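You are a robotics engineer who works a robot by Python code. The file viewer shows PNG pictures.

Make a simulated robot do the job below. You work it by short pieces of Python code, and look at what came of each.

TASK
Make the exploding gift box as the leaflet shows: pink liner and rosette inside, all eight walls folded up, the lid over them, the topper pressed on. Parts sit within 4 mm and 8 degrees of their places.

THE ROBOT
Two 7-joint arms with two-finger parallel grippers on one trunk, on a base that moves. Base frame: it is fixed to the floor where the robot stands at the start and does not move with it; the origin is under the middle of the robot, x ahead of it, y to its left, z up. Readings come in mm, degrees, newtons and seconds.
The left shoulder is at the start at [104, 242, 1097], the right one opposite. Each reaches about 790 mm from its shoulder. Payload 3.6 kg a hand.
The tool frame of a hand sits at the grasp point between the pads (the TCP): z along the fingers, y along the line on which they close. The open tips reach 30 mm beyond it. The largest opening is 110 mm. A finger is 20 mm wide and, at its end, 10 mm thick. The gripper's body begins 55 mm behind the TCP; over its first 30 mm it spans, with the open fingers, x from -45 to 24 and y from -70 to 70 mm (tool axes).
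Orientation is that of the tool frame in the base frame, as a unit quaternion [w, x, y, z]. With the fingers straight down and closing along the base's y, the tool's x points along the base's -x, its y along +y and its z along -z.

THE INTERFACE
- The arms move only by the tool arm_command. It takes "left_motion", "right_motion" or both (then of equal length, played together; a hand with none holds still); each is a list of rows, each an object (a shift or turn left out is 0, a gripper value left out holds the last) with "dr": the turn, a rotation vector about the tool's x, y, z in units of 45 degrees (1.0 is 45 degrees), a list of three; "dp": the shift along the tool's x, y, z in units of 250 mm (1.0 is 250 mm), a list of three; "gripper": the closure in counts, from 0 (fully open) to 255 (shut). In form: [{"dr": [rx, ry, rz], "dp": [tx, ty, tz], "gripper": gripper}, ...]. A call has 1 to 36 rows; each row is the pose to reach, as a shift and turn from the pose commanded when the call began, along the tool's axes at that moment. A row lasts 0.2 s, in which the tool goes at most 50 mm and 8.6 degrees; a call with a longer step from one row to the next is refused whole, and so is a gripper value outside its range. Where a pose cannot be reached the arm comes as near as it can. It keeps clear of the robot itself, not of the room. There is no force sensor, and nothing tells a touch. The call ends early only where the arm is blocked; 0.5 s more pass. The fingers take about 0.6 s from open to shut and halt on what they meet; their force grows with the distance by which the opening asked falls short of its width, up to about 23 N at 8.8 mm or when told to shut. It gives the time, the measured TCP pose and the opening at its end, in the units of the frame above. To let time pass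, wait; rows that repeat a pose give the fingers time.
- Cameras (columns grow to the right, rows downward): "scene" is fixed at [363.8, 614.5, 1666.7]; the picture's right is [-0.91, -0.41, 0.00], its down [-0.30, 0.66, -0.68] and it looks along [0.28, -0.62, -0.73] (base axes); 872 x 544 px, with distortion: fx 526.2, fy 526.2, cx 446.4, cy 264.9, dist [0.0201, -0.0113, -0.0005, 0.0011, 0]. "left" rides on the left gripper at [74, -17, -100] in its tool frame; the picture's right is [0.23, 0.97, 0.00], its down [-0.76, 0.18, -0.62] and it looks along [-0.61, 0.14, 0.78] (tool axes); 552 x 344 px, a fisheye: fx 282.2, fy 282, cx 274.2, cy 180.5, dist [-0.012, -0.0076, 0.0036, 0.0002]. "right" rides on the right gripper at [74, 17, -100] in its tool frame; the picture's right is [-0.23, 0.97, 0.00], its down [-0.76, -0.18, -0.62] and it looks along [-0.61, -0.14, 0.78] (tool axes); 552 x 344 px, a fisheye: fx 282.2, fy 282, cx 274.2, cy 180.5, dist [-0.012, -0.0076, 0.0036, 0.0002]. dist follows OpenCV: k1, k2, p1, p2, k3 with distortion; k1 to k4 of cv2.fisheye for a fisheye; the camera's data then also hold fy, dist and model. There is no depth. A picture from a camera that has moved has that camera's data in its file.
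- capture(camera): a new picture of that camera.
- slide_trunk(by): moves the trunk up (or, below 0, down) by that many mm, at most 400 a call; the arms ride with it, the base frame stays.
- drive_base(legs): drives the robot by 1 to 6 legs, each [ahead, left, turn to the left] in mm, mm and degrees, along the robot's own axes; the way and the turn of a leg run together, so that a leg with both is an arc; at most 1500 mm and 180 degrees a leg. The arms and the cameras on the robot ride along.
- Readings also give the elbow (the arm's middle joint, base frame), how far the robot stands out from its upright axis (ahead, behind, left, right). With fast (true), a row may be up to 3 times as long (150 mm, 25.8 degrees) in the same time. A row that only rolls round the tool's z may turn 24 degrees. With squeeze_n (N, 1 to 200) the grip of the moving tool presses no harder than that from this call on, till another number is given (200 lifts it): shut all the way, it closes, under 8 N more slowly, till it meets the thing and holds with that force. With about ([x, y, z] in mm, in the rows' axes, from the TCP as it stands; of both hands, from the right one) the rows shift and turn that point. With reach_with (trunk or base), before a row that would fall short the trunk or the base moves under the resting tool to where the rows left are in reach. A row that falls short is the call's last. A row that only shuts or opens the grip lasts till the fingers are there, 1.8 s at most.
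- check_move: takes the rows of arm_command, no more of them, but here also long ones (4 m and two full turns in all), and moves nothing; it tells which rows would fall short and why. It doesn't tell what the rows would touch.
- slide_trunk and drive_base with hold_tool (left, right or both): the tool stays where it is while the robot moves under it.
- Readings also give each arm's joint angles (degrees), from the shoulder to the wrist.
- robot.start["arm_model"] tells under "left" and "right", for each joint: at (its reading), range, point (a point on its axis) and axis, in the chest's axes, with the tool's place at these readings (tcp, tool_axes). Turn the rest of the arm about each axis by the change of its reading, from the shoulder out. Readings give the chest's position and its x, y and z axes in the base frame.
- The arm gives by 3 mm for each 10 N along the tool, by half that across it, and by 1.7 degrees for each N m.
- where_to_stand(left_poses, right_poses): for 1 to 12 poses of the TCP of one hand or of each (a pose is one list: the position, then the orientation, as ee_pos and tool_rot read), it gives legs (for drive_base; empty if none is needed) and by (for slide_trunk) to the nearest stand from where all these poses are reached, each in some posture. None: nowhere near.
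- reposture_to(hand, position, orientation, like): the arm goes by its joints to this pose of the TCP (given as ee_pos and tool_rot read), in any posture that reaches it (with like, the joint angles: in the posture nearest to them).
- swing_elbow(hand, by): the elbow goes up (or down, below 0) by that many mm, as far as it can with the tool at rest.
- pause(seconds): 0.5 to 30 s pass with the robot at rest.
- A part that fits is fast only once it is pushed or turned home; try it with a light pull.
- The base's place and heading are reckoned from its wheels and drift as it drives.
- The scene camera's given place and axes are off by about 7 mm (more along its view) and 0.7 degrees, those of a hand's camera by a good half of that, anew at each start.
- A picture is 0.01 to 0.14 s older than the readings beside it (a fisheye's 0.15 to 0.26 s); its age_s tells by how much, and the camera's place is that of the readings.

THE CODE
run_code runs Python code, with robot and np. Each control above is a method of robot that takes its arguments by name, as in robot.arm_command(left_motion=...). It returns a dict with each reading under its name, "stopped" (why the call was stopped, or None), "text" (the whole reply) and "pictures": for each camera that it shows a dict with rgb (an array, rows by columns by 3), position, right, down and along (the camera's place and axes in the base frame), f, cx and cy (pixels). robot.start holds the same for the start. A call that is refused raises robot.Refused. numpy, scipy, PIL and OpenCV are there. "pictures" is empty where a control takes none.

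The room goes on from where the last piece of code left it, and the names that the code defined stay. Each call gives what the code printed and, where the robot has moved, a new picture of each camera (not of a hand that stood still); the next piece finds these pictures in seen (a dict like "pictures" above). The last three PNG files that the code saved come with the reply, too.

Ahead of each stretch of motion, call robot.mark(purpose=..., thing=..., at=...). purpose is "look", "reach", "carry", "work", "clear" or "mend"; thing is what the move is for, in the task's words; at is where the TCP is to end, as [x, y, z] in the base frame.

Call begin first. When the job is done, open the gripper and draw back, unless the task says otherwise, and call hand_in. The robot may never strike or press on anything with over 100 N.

Request:
begin()

```text
The code runs in /workdir/runs/start0.
time: 0.0
left_ee_pos: [413.0, -16.6, 1140.2]
left_tool_rot: [0.0, 0.0, 1.0, 0.0]
left_width: 109.8
left_joint angles: [142.4, 9.2, -92.0, 90.4, -89.9, 115.3, -136.4]
left_elbow: [347.7, 262.1, 1293.9]
right_ee_pos: [389.8, -420.1, 1032.6]
right_tool_rot: [0.0, 0.0, 1.0, 0.0]
right_width: 110.1
right_joint angles: [88.7, 84.2, -49.0, 118.0, 163.9, -150.5, 98.0]
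right_elbow: [161.3, -551.1, 1100.5]
trunk travel left (down, up): [-215.0, 548.0]
robot x, y, heading: [0.9, 3.7, -0.1]
stands out: [471.0, 270.0, 318.0, 617.0]
chest position: [85.8, -1.0, 1101.6]
chest axes: [[0.9721, 0.0, -0.2347], [0.0, 1.0, 0.0002], [0.2347, -0.0002, 0.9721]]
at 0 s; pictures: scene, right, left
```

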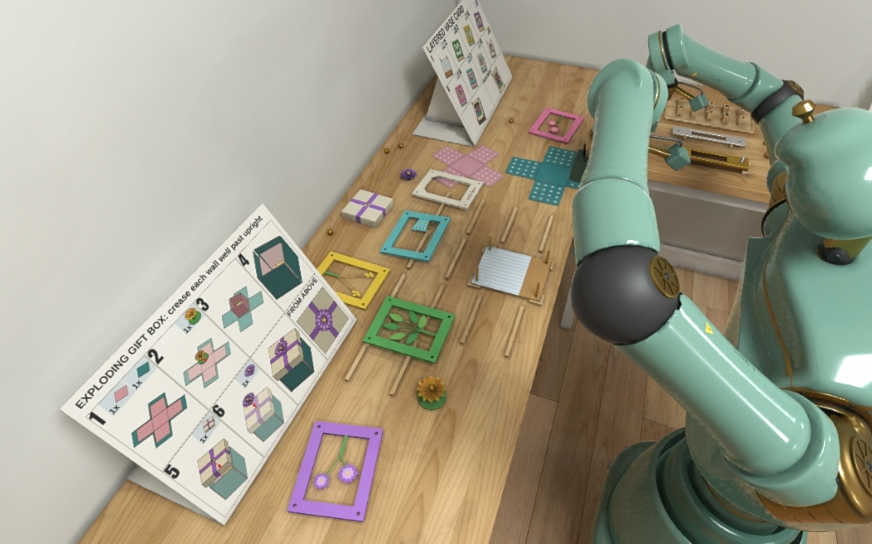

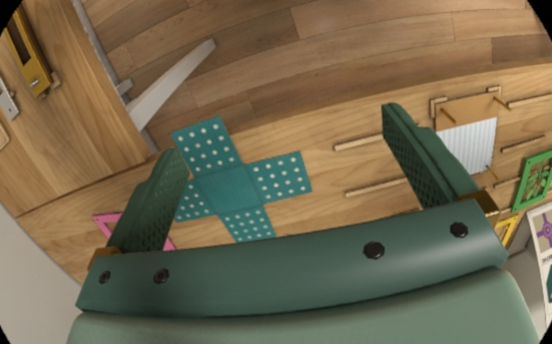

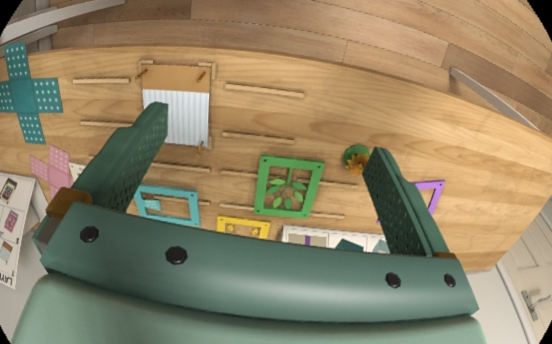

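```python
import cv2, numpy as np
from PIL import Image
print(robot.start.keys())
P=robot.start['pictures']
for k,v in P.items():
    print(k,{a:b for a,b in v.items() if a!='rgb'})
print(robot.start['arm_model'])
print(robot.start['text'])
def crop(img,x0,y0,x1,y1,s,name):
    c=img[y0:y1,x0:x1]
    c=cv2.resize(c,None,fx=s,fy=s,interpolation=cv2.INTER_CUBIC)
    Image.fromarray(c).save(name)
img=P['scene']['rgb']
crop(img,50,190,370,540,4,'a.png')
crop(img,320,90,620,260,5,'b.png')
```

```text
dict_keys(['stopped', 'text', 'time', 'left_ee_pos', 'left_tool_rot', 'left_width', 'left_joint angles', 'left_elbow', 'right_ee_pos', 'right_tool_rot', 'right_width', 'right_joint angles', 'right_elbow', 'trunk travel left (down, up)', 'robot x, y, heading', 'stands out', 'chest position', 'chest axes', 'pictures', 'arm_model'])
scene {'position': array([ 363.8,  614.5, 1666.7]), 'right': array([-0.9101, -0.4143,  0.    ]), 'down': array([-0.3022,  0.6639, -0.684 ]), 'along': array([ 0.2834, -0.6226, -0.7295]), 'f': 526.2, 'cx': 446.4, 'cy': 264.9, 'fy': 526.2, 'dist': array([ 0.0201, -0.0113, -0.0005,  0.0011,  0.    ]), 'model': 'radial', 'age_s': 0.106}
right {'position': array([ 315.3, -403.2, 1133.8]), 'right': array([2.282e-01, 9.737e-01, 9.000e-04]), 'down': array([ 0.7617, -0.1792,  0.6227]), 'along': array([ 0.6064, -0.1414, -0.7824]), 'f': 282.2, 'cx': 274.2, 'cy': 180.5, 'fy': 282.0, 'dist': array([-0.012 , -0.0076,  0.0036,  0.0002]), 'model': 'fisheye', 'age_s': 0.232}
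left {'position': array([ 337.8,  -34.1, 1240.5]), 'right': array([-0.2281,  0.9737,  0.0013]), 'down': array([0.7612, 0.1775, 0.6237]), 'along': array([ 0.6071,  0.1433, -0.7816]), 'f': 282.2, 'cx': 274.2, 'cy': 180.5, 'fy': 282.0, 'dist': array([-0.012 , -0.0076,  0.0036,  0.0002]), 'model': 'fisheye', 'age_s': 0.169}
{'left': {'at': [142.41, 9.25, -91.95, 90.37, -89.92, 115.27, -136.42], 'range': [[-66.0, 170.0], [-23.0, 147.0], [-147.0, 147.0], [2.0, 144.0], [-164.0, 164.0], [-164.0, 164.0], [-172.0, 172.0]], 'point': [[19.4, 173.9, 0.1], [19.4, 241.9, 0.1], [75.7, 257.0, 73.3], [210.7, 263.3, 247.3], [239.4, 176.8, 279.5], [263.1, -16.5, 299.4], [276.1, -16.6, 246.0]], 'axis': [[0.0, -1.0, 0.0002], [-0.7927, 0.0002, 0.6096], [-0.6017, -0.1608, -0.7824], [0.7889, 0.0335, -0.6136], [-0.121, 0.9874, -0.1017], [0.4621, 0.6277, 0.6265], [-0.2357, 0.0004, 0.9718]], 'slides': [False, False, False, False, False, False, False], 'tcp': [307.9, -16.6, 114.8], 'tool_axes': [[-0.9718, -0.0003, -0.2357], [-0.0002, 1.0, -0.0004], [0.2357, -0.0004, -0.9718]]}, 'right': {'at': [88.74, 84.22, -49.04, 118.04, 163.86, -150.45, 97.96], 'range': [[-66.0, 170.0], [-23.0, 147.0], [-147.0, 147.0], [2.0, 144.0], [-164.0, 164.0], [-164.0, 164.0], [-172.0, 172.0]], 'point': [[19.3, -173.4, 0.2], [19.3, -241.5, 0.2], [28.7, -334.6, 0.0], [73.0, -549.7, 18.2], [144.0, -525.0, 79.0], [267.0, -420.2, 189.7], [279.9, -420.2, 136.2]], 'axis': [[0.0, -1.0, 0.0002], [-0.0214, -0.0002, -0.9998], [0.1006, -0.9949, -0.002], [-0.6358, -0.0658, 0.769], [0.6282, 0.5348, 0.5651], [0.951, 0.1195, -0.2851], [0.2345, -0.0001, -0.9721]], 'slides': [False, False, False, False, False, False, False], 'tcp': [311.6, -420.2, 5.0], 'tool_axes': [[-0.9721, 0.0004, -0.2345], [0.0004, 1.0, 0.0], [0.2345, -0.0001, -0.9721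]]}}
time: 0.0
left_ee_pos: [413.0, -16.6, 1140.2]
left_tool_rot: [0.0, 0.0, 1.0, 0.0]
left_width: 109.8
left_joint angles: [142.4, 9.2, -92.0, 90.4, -89.9, 115.3, -136.4]
left_elbow: [347.7, 262.1, 1293.9]
right_ee_pos: [389.8, -420.1, 1032.6]
right_tool_rot: [0.0, 0.0, 1.0, 0.0]
right_width: 110.1
right_joint angles: [88.7, 84.2, -49.0, 118.0, 163.9, -150.5, 98.0]
right_elbow: [161.3, -551.1, 1100.5]
trunk travel left (down, up): [-215.0, 548.0]
robot x, y, heading: [0.9, 3.7, -0.1]
stands out: [471.0, 270.0, 318.0, 617.0]
chest position: [85.8, -1.0, 1101.6]
chest axes: [[0.9721, 0.0, -0.2347], [0.0, 1.0, 0.0002], [0.2347, -0.0002, 0.9721]]
at 0 s; pictures: a.png, b.png
```

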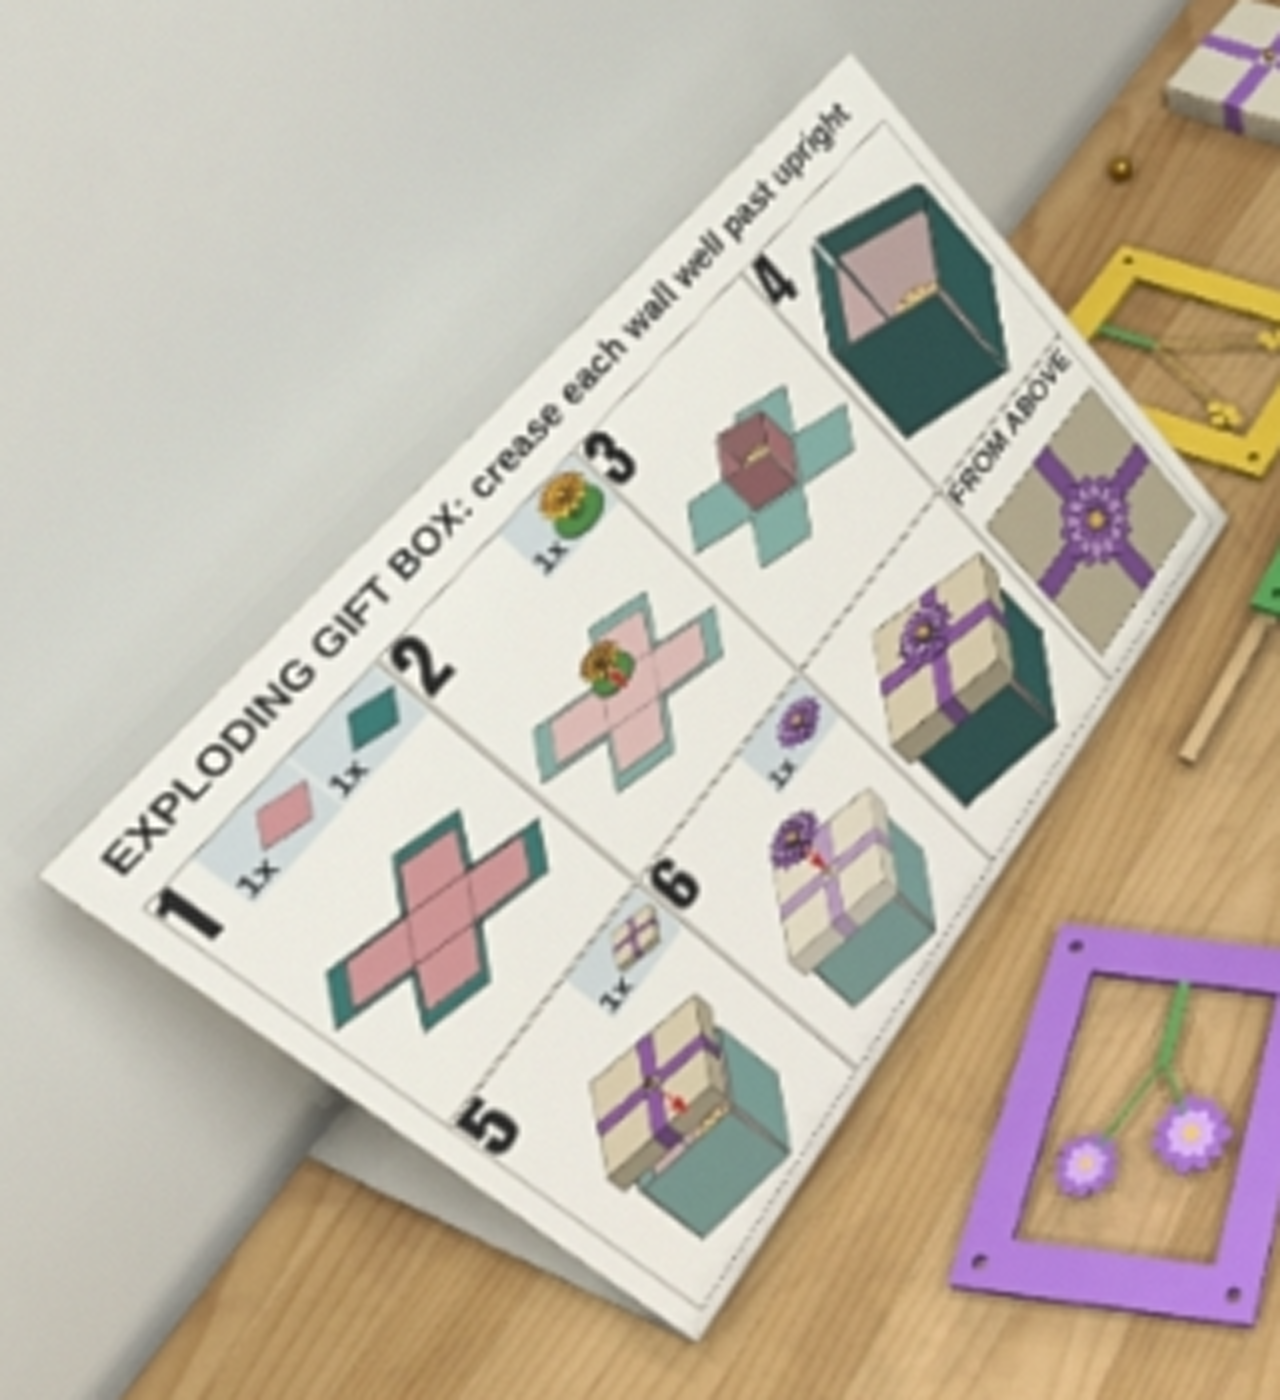

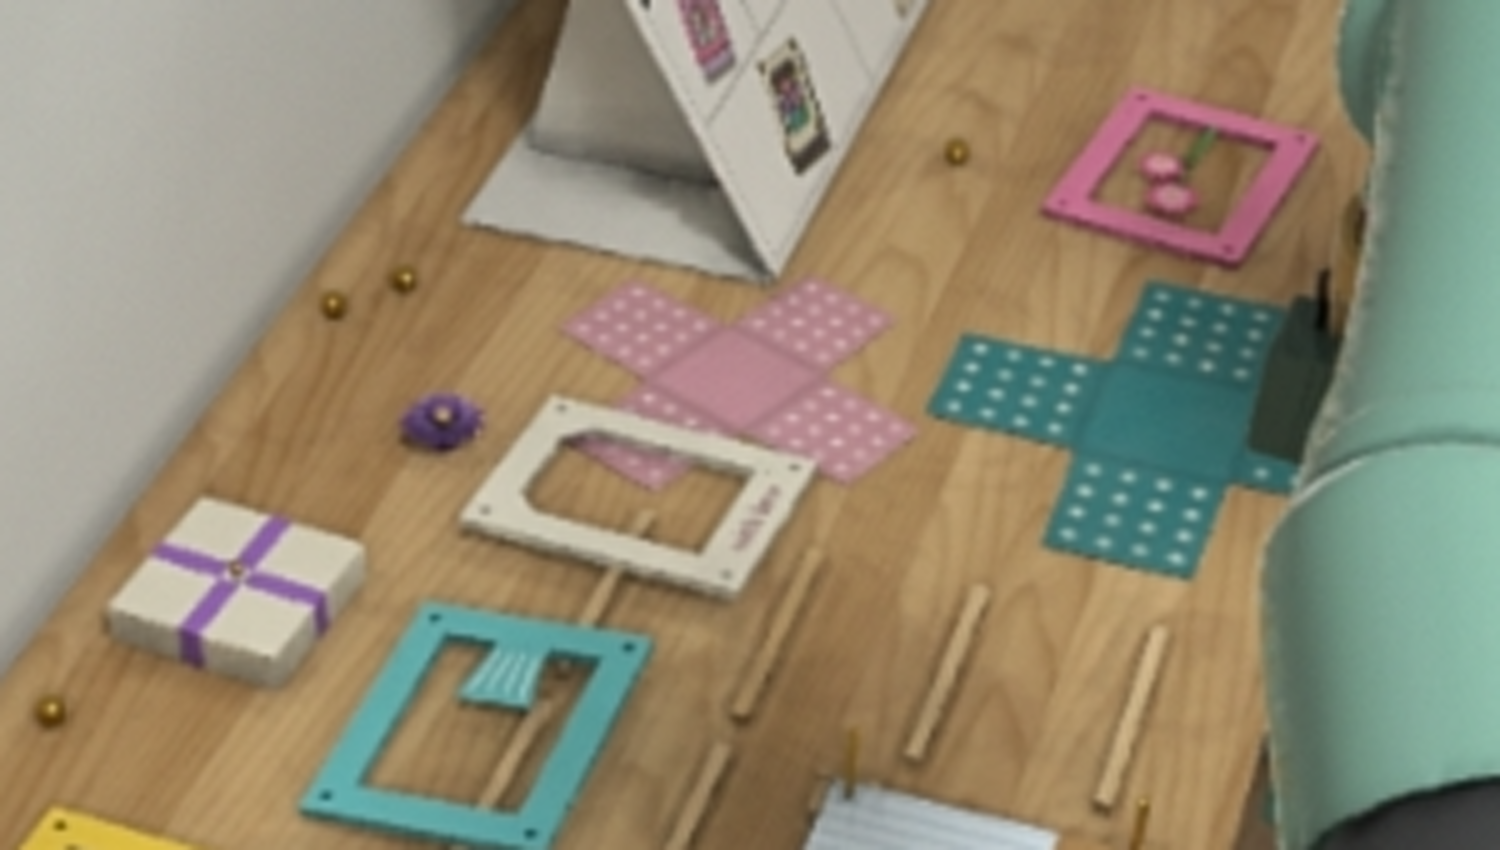

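```python
import time
from scipy.spatial.transform import Rotation as Rot
def Kmat(c): return np.array([[c['f'],0,c['cx']],[0,c.get('fy',c['f']),c['cy']],[0,0,1.]])
def Rcam(c): return np.stack([c['right'],c['down'],c['along']],1)
def ray(c,uv):
    uv=np.array(uv,float).reshape(-1,1,2)
    if c['model']=='fisheye': n=cv2.fisheye.undistortPoints(uv,Kmat(c),np.array(c['dist'],float))
    else: n=cv2.undistortPoints(uv,Kmat(c),np.array(c['dist'],float))
    n=n.reshape(-1,2); d=np.c_[n,np.ones(len(n))]@Rcam(c).T
    return d/np.linalg.norm(d,axis=1,keepdims=True)
def proj(c,X):
    X=np.array(X,float).reshape(-1,3); p=(X-c['position'])@Rcam(c)
    if c['model']=='fisheye':
        r=np.hypot(p[:,0],p[:,1])+1e-12; th=np.arctan2(r,p[:,2]); k=c['dist']
        td=th*(1+k[0]*th**2+k[1]*th**4+k[2]*th**6+k[3]*th**8)
        x=p[:,0]/r*td; y=p[:,1]/r*td
    else:
        x=p[:,0]/p[:,2]; y=p[:,1]/p[:,2]; k1,k2,p1,p2,k3=c['dist']; r2=x*x+y*y
        s=1+k1*r2+k2*r2*r2+k3*r2**3
        x,y=x*s+2*p1*x*y+p2*(r2+2*x*x), y*s+p1*(r2+2*y*y)+2*p2*x*y
    return np.c_[c['f']*x+c['cx'],c['fy']*y+c['cy']]
def onz(c,uv,z):
    d=ray(c,uv); t=(z-c['position'][2])/d[:,2]
    return c['position']+d*t[:,None]
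def tri(obs):
    A=np.zeros((3,3));b=np.zeros(3)
    for c,uv in obs:
        d=ray(c,uv)[0]; M=np.eye(3)-np.outer(d,d); A+=M; b+=M@c['position']
    X=np.linalg.solve(A,b)
    return X,[np.round(proj(c,X)[0]-uv,1) for c,uv in obs]
def ortho(c,z,x0,x1,y0,y1,s,name=None,grid=20):
    # picture: up = +x, left = +y
    xs=np.arange(x1,x0,-1/s); ys=np.arange(y1,y0,-1/s)
    Y,X=np.meshgrid(ys,xs)
    uv=proj(c,np.c_[X.ravel(),Y.ravel(),np.full(X.size,z)]).astype(np.float32)
    im=cv2.remap(c['rgb'],uv[:,0].reshape(X.shape),uv[:,1].reshape(X.shape),cv2.INTER_CUBIC)
    im=np.ascontiguousarray(im)
    if grid:
        for x in np.arange(np.ceil(x0/grid)*grid,x1,grid):
            r=int((x1-x)*s); cv2.line(im,(0,r),(10,r),(255,0,0),1); cv2.putText(im,str(int(x)),(12,r+4),0,0.4,(255,0,0),1)
        for y in np.arange(np.ceil(y0/grid)*grid,y1,grid):
            q=int((y1-y)*s); cv2.line(im,(q,0),(q,10),(255,0,0),1); cv2.putText(im,str(int(y)),(q-14,22),0,0.4,(255,0,0),1)
        for x in np.arange(np.ceil(x0/grid)*grid,x1,grid):
            for y in np.arange(np.ceil(y0/grid)*grid,y1,grid):
                cv2.circle(im,(int((y1-y)*s),int((x1-x)*s)),1,(255,0,0),-1)
    if name: Image.fromarray(im).save(name)
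    return im
src=np.float32([[61,409],[263,203],[356,320],[224,524]])
H=cv2.getPerspectiveTransform(src,np.float32([[0,0],[1500,0],[1500,1000],[0,1000]]))
Image.fromarray(cv2.warpPerspective(img,H,(1500,1000),flags=cv2.INTER_CUBIC)).save('a.png')
crop(P['right']['rgb'],140,90,340,260,6,'b.png')
crop(P['left']['rgb'],0,20,460,270,3,'c.png')
```

```text
at 0 s; pictures: a.png, b.png, c.png
```

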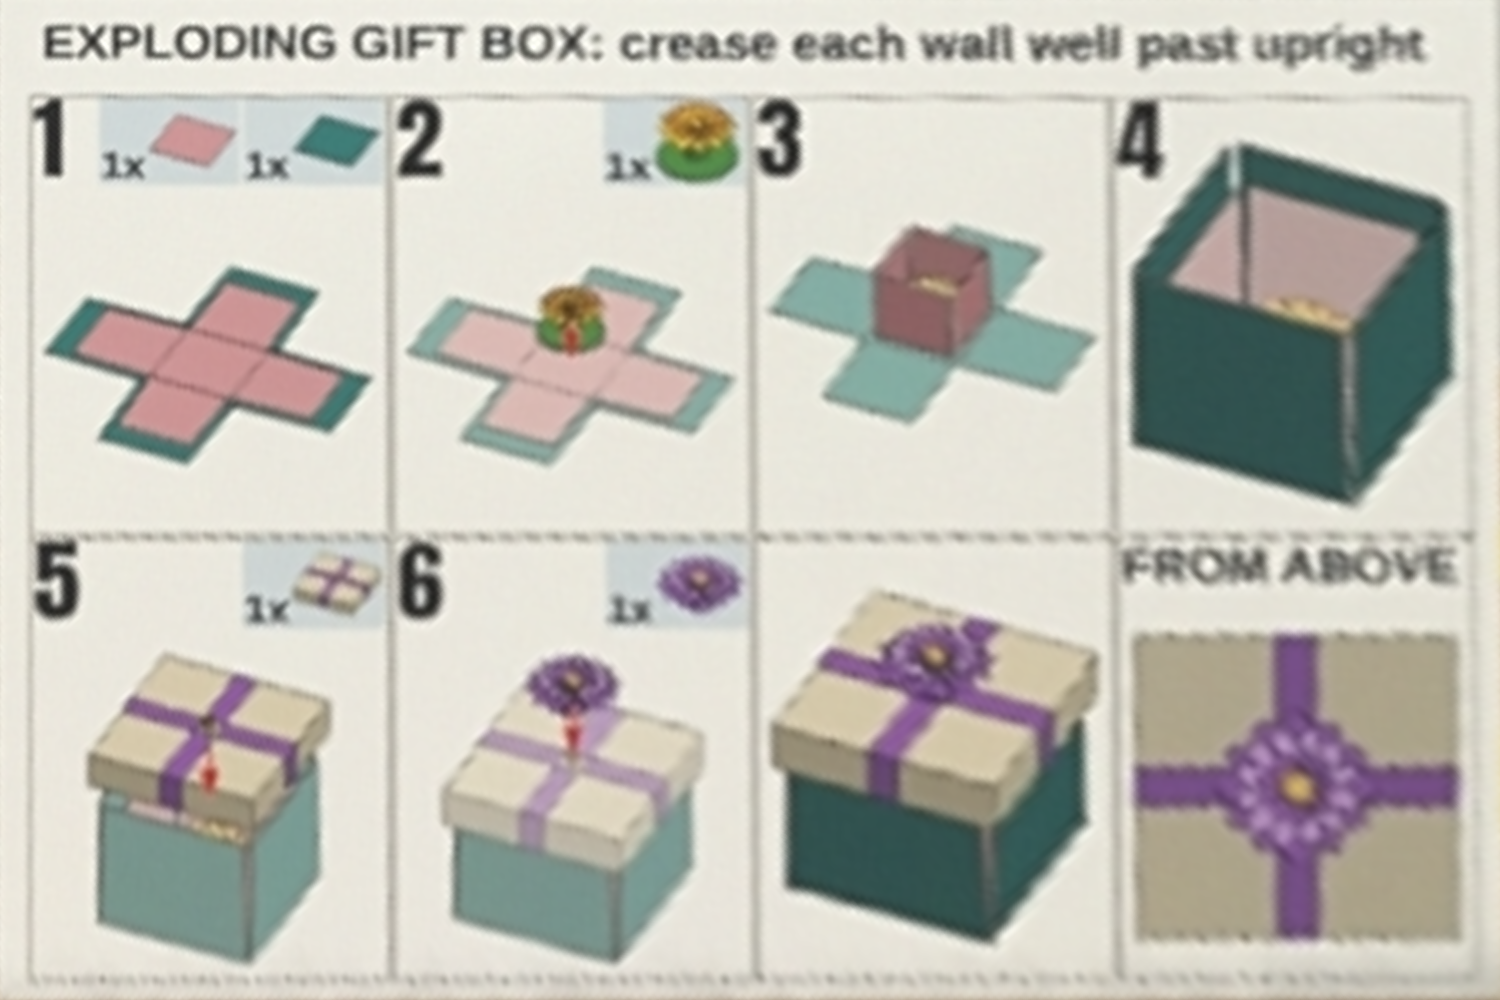

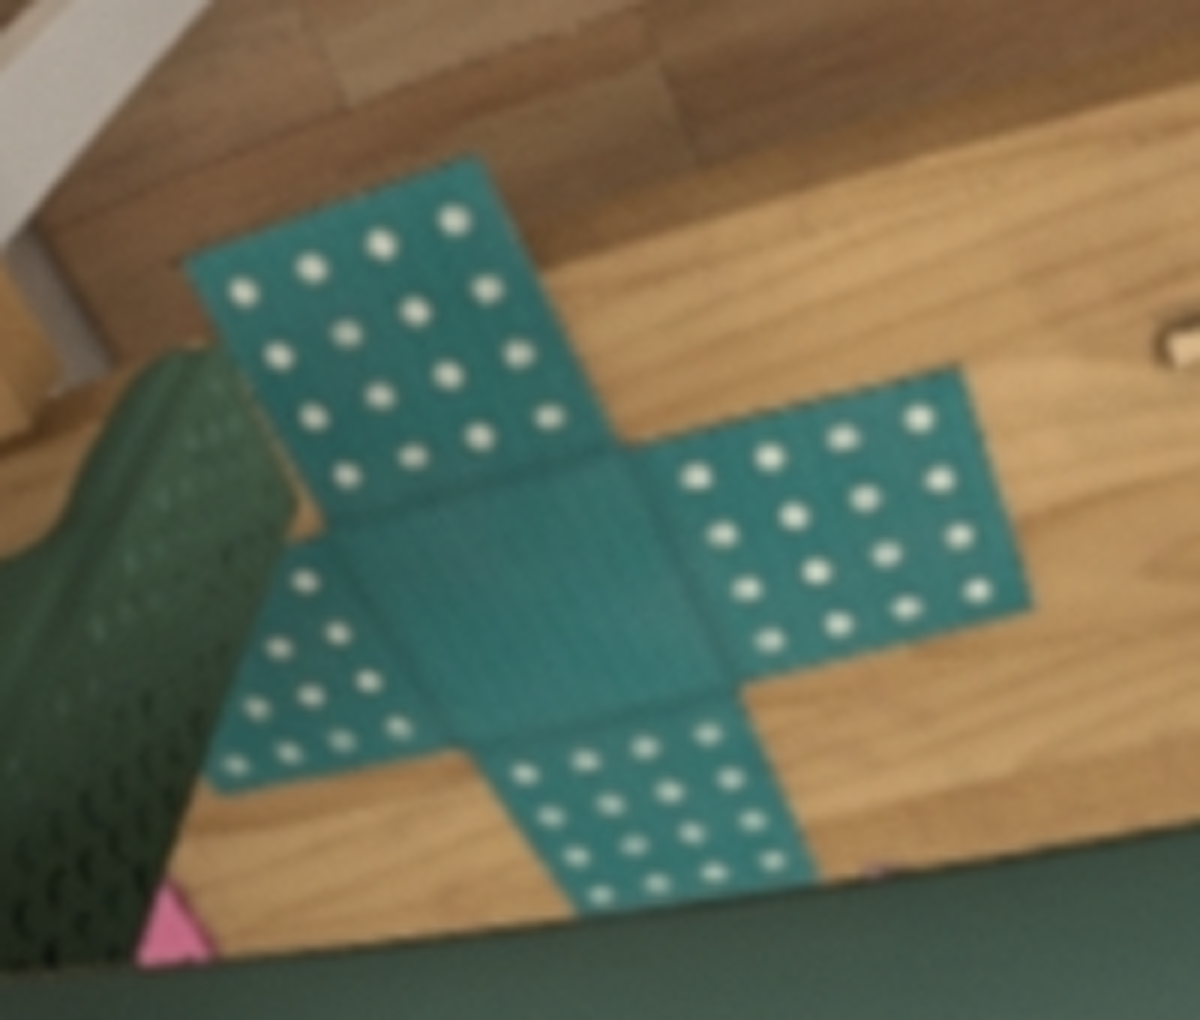

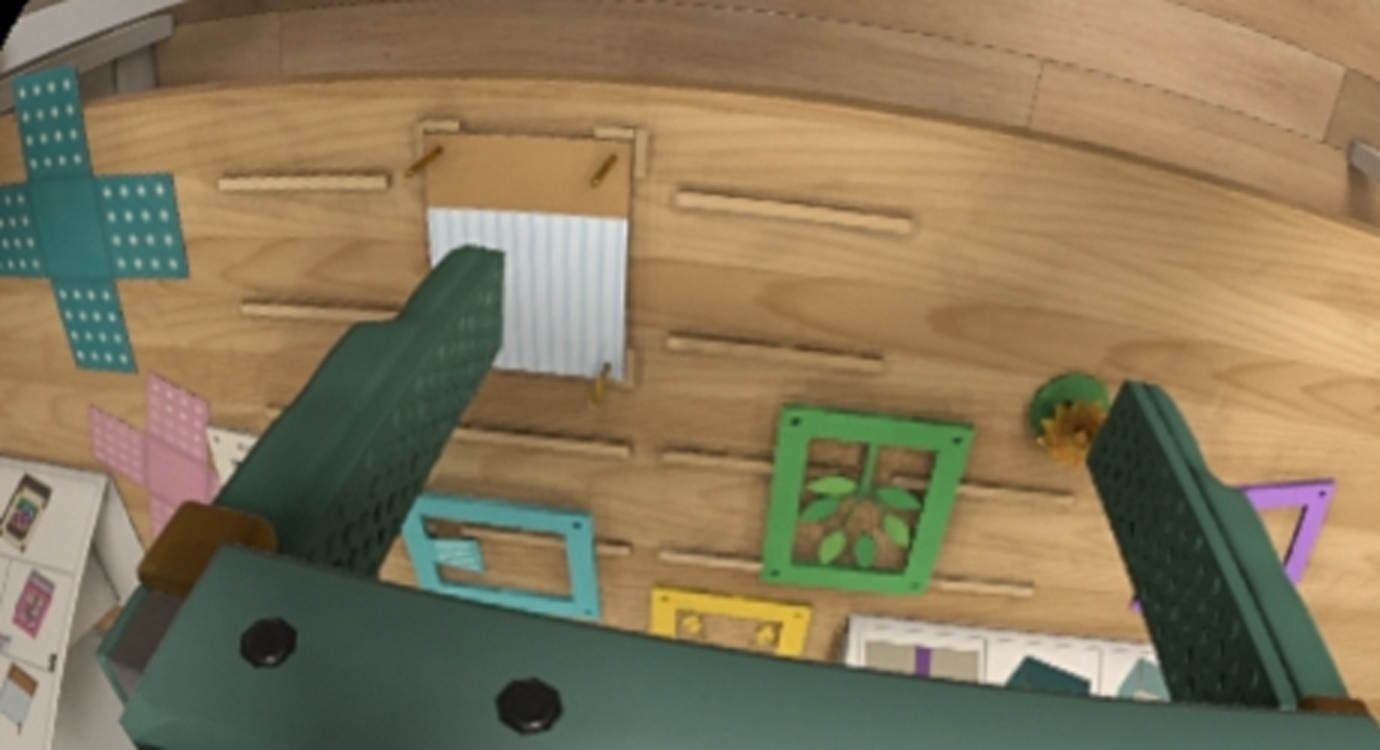

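```python
def cp(p,x0,y0,s): return np.array([(p[0]+.5)/s-.5+x0,(p[1]+.5)/s-.5+y0])
S,R_,L_=P['scene'],P['right'],P['left']
for a,b,c in [((1192,577),(962,365),(172,174)),((1045,545),(1034,606),(188,277)),((1070,450),(740,688),(113,279)),((1225,483),(625,446),(95,176))]:
    o=[(S,cp(a,320,90,5)),(R_,cp(b,140,90,6)),(L_,cp(c,0,20,3))]
    print(tri(o), tri(o[1:])[0], tri(o[:2])[0])
```

```text
(array([ 524.74323079, -416.67407385,  809.57341234]), [array([1.1, 0.9]), array([-0.5,  0.8]), array([0. , 1.4])]) [ 521.92715943 -415.53115325  811.04555848] [ 526.20097597 -416.49244876  809.62410202]
(array([ 599.82186707, -411.6837719 ,  809.42858746]), [array([1.1, 0.5]), array([-0.7,  0.6]), array([0.5, 1.2])]) [ 595.63863046 -410.23305132  812.73071854] [ 601.5276457  -411.04015325  808.96853882]
(array([ 611.42811303, -492.63149123,  808.15835435]), [array([1.6, 0.6]), array([-1.2,  0.7]), array([0.9, 1.8])]) [ 603.92707476 -488.50393791  814.58256809] [ 614.43007513 -492.07417586  806.97504936]
(array([ 530.40950396, -498.82702073,  807.11139198]), [array([1.2, 1. ]), array([-0.7,  0.8]), array([0.1, 1.5])]) [ 526.6717137  -496.42385101  809.70447339] [ 532.26691611 -498.81273048  806.93710173]
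at 0 s; pictures: none, as the robot has not moved
```

```python
ZT=809
ortho(S,ZT,400,1020,-850,450,1.2,'a.png',50)
ortho(S,ZT,400,1000,-720,-150,2.2,'b.png',50)
ortho(R_,ZT,400,760,-720,-300,3,'c.png',20)
```

```text
at 0 s; pictures: a.png, b.png, c.png
```

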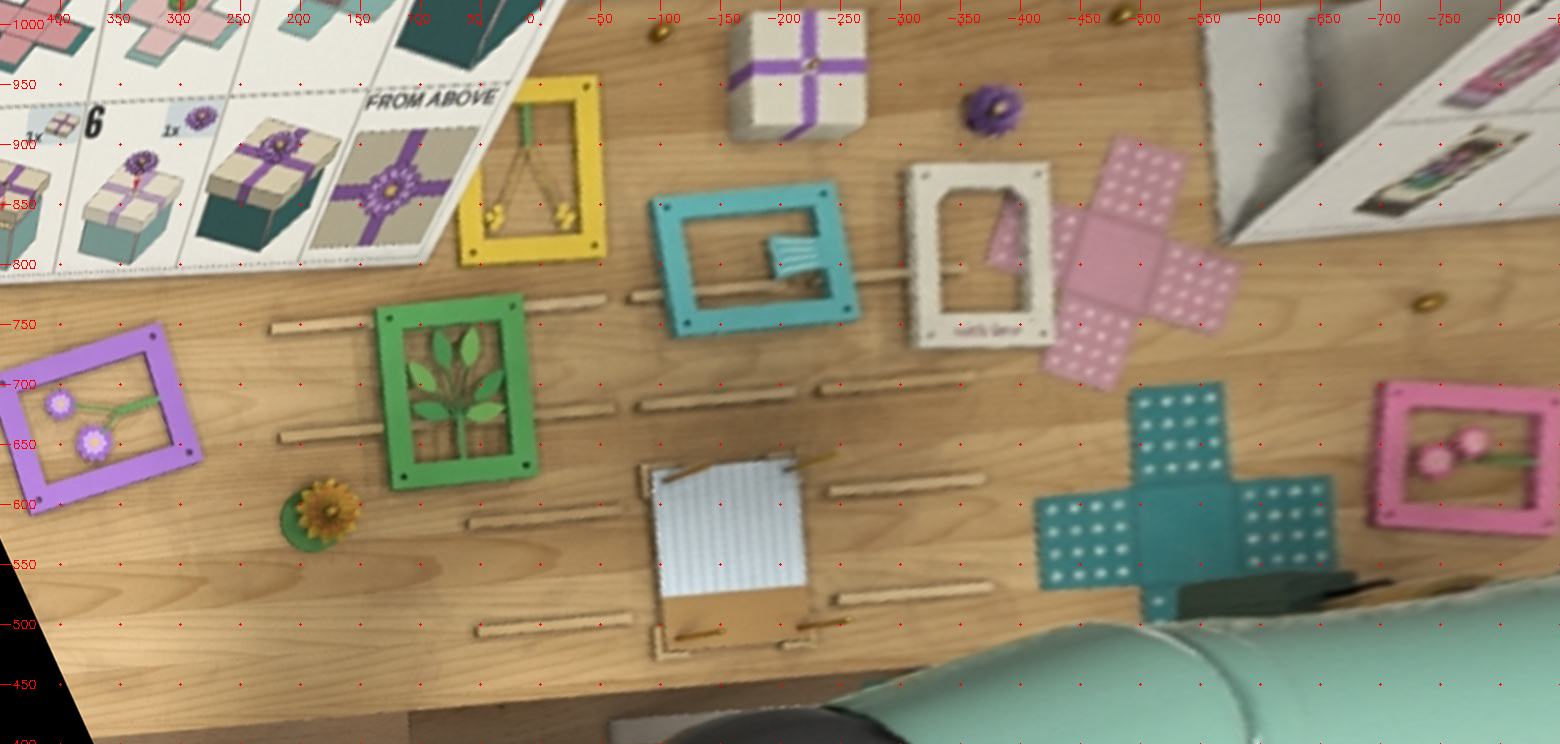

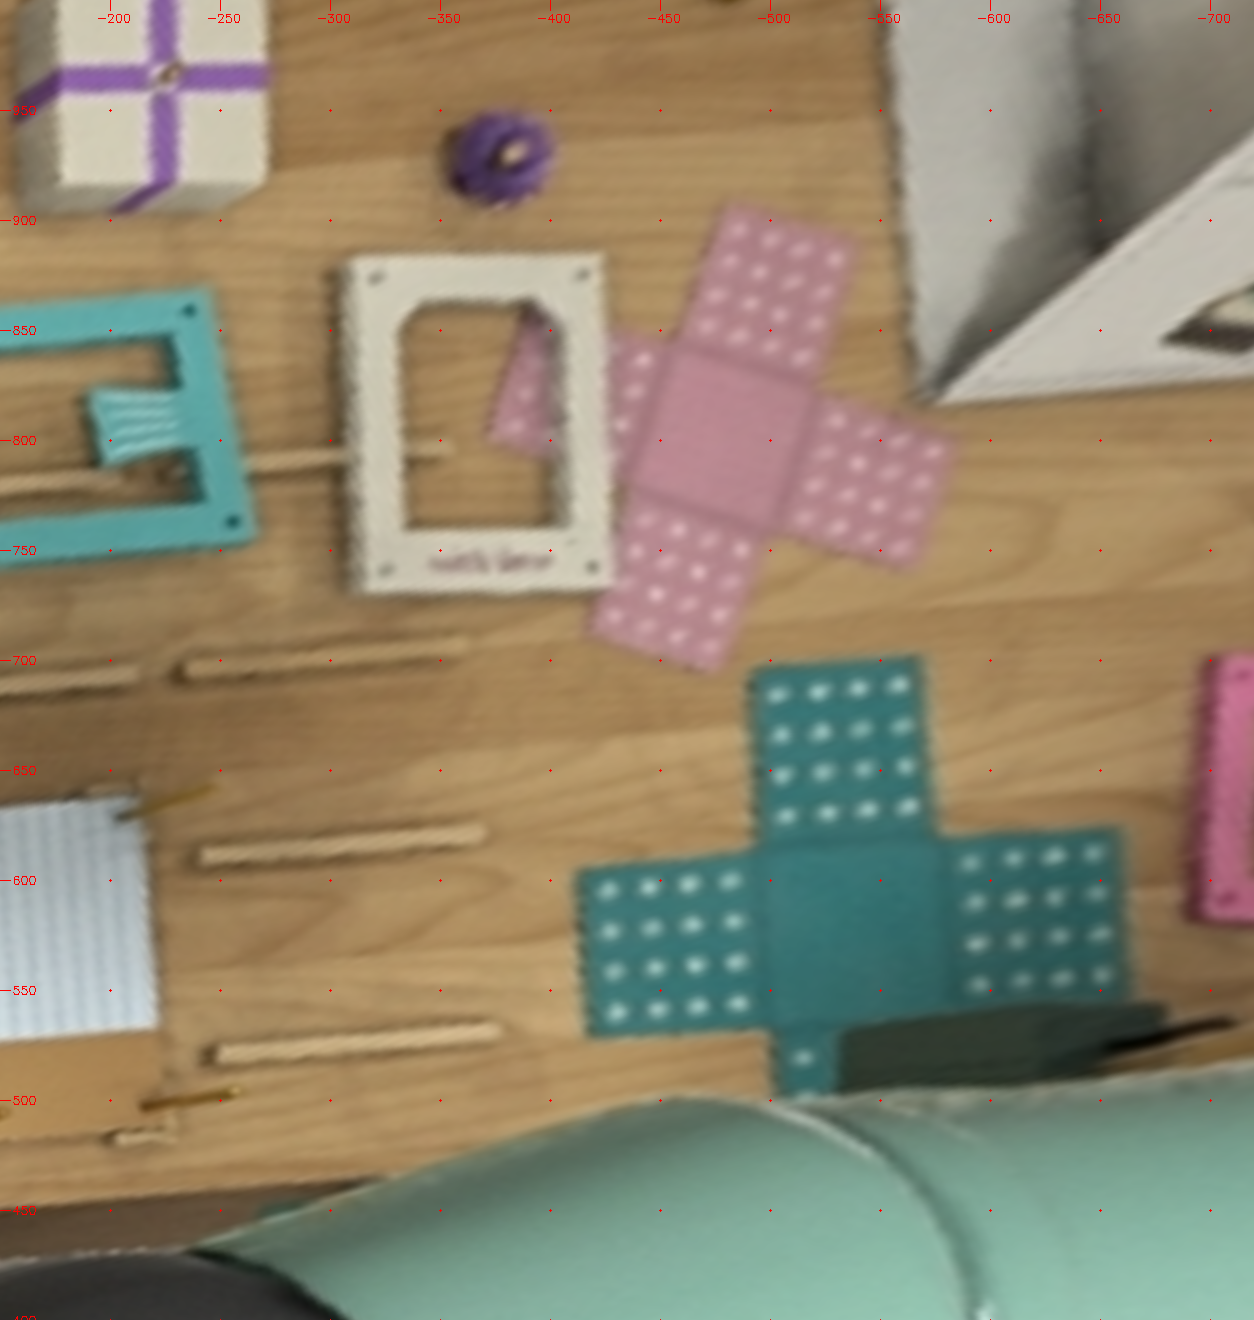

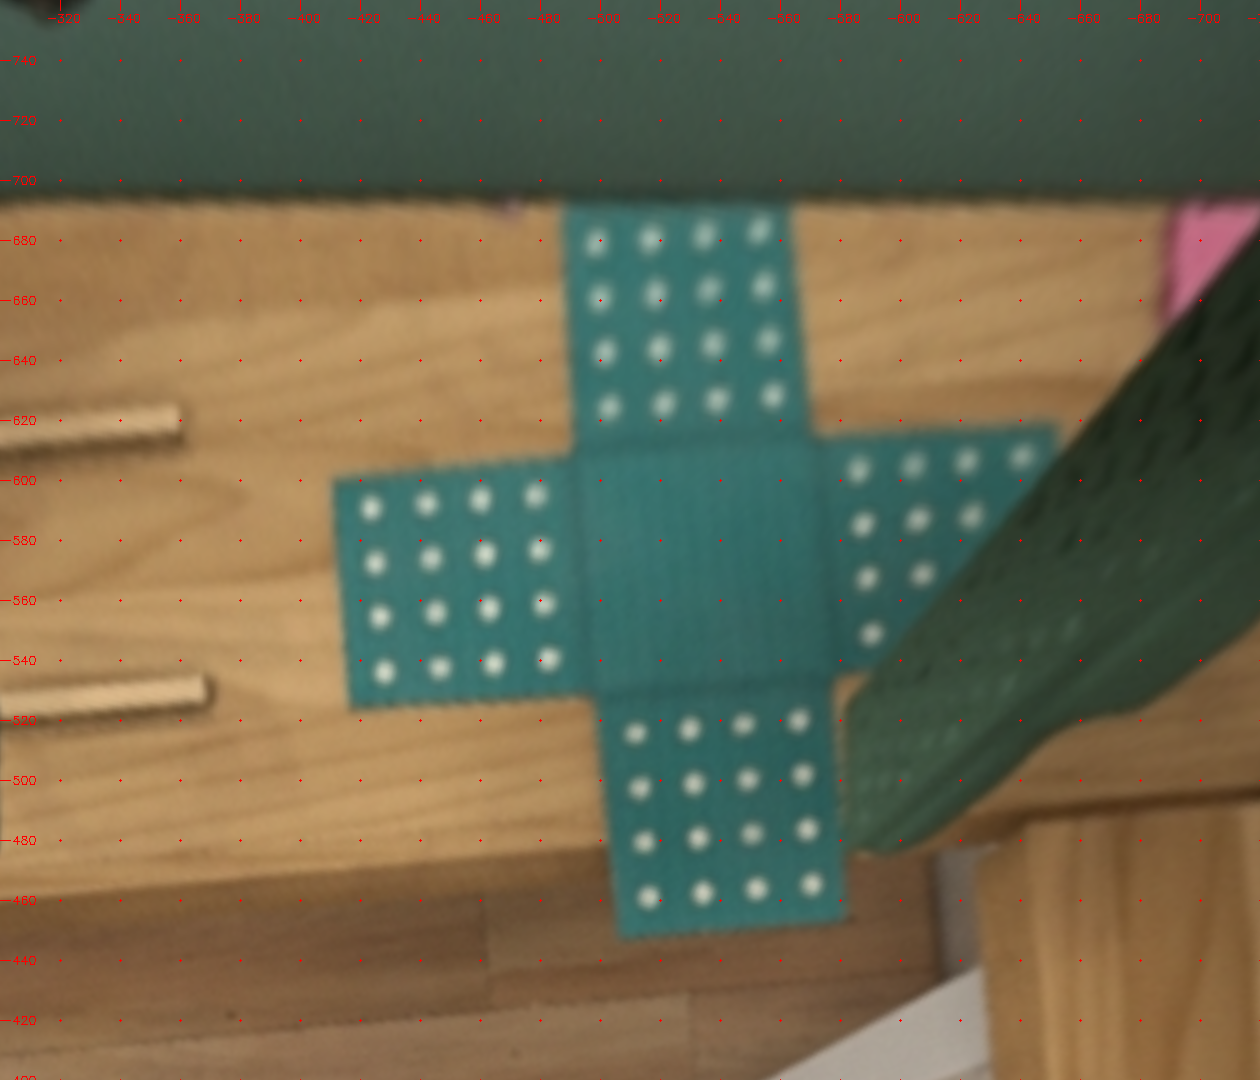

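```python
ortho(S,0,-500,800,-1100,500,0.8,'a.png',100)
ortho(R_,ZT,0,700,-1000,-100,1.3,'b.png',50)
crop(img,400,355,465,420,12,'c.png')
for pl in ([[569,-535,880,0,0,1,0]],):
    print(robot.where_to_stand(left_poses=pl,right_poses=[[742,-457,839,0,0,1,0],[569,-535,880,0,0,1,0],[500,-535,840,0,0,1,0]]))
```

```text
{'stopped': None, 'text': 'legs: [[225.0, -300.0, 0.0], [0.0, 0.0, -15.0]]\nby: 0.0', 'legs': [[225.0, -300.0, 0.0], [0.0, 0.0, -15.0]], 'by': 0.0, 'pictures': {}}
at 0 s; pictures: scene, a.png, b.png, c.png
```

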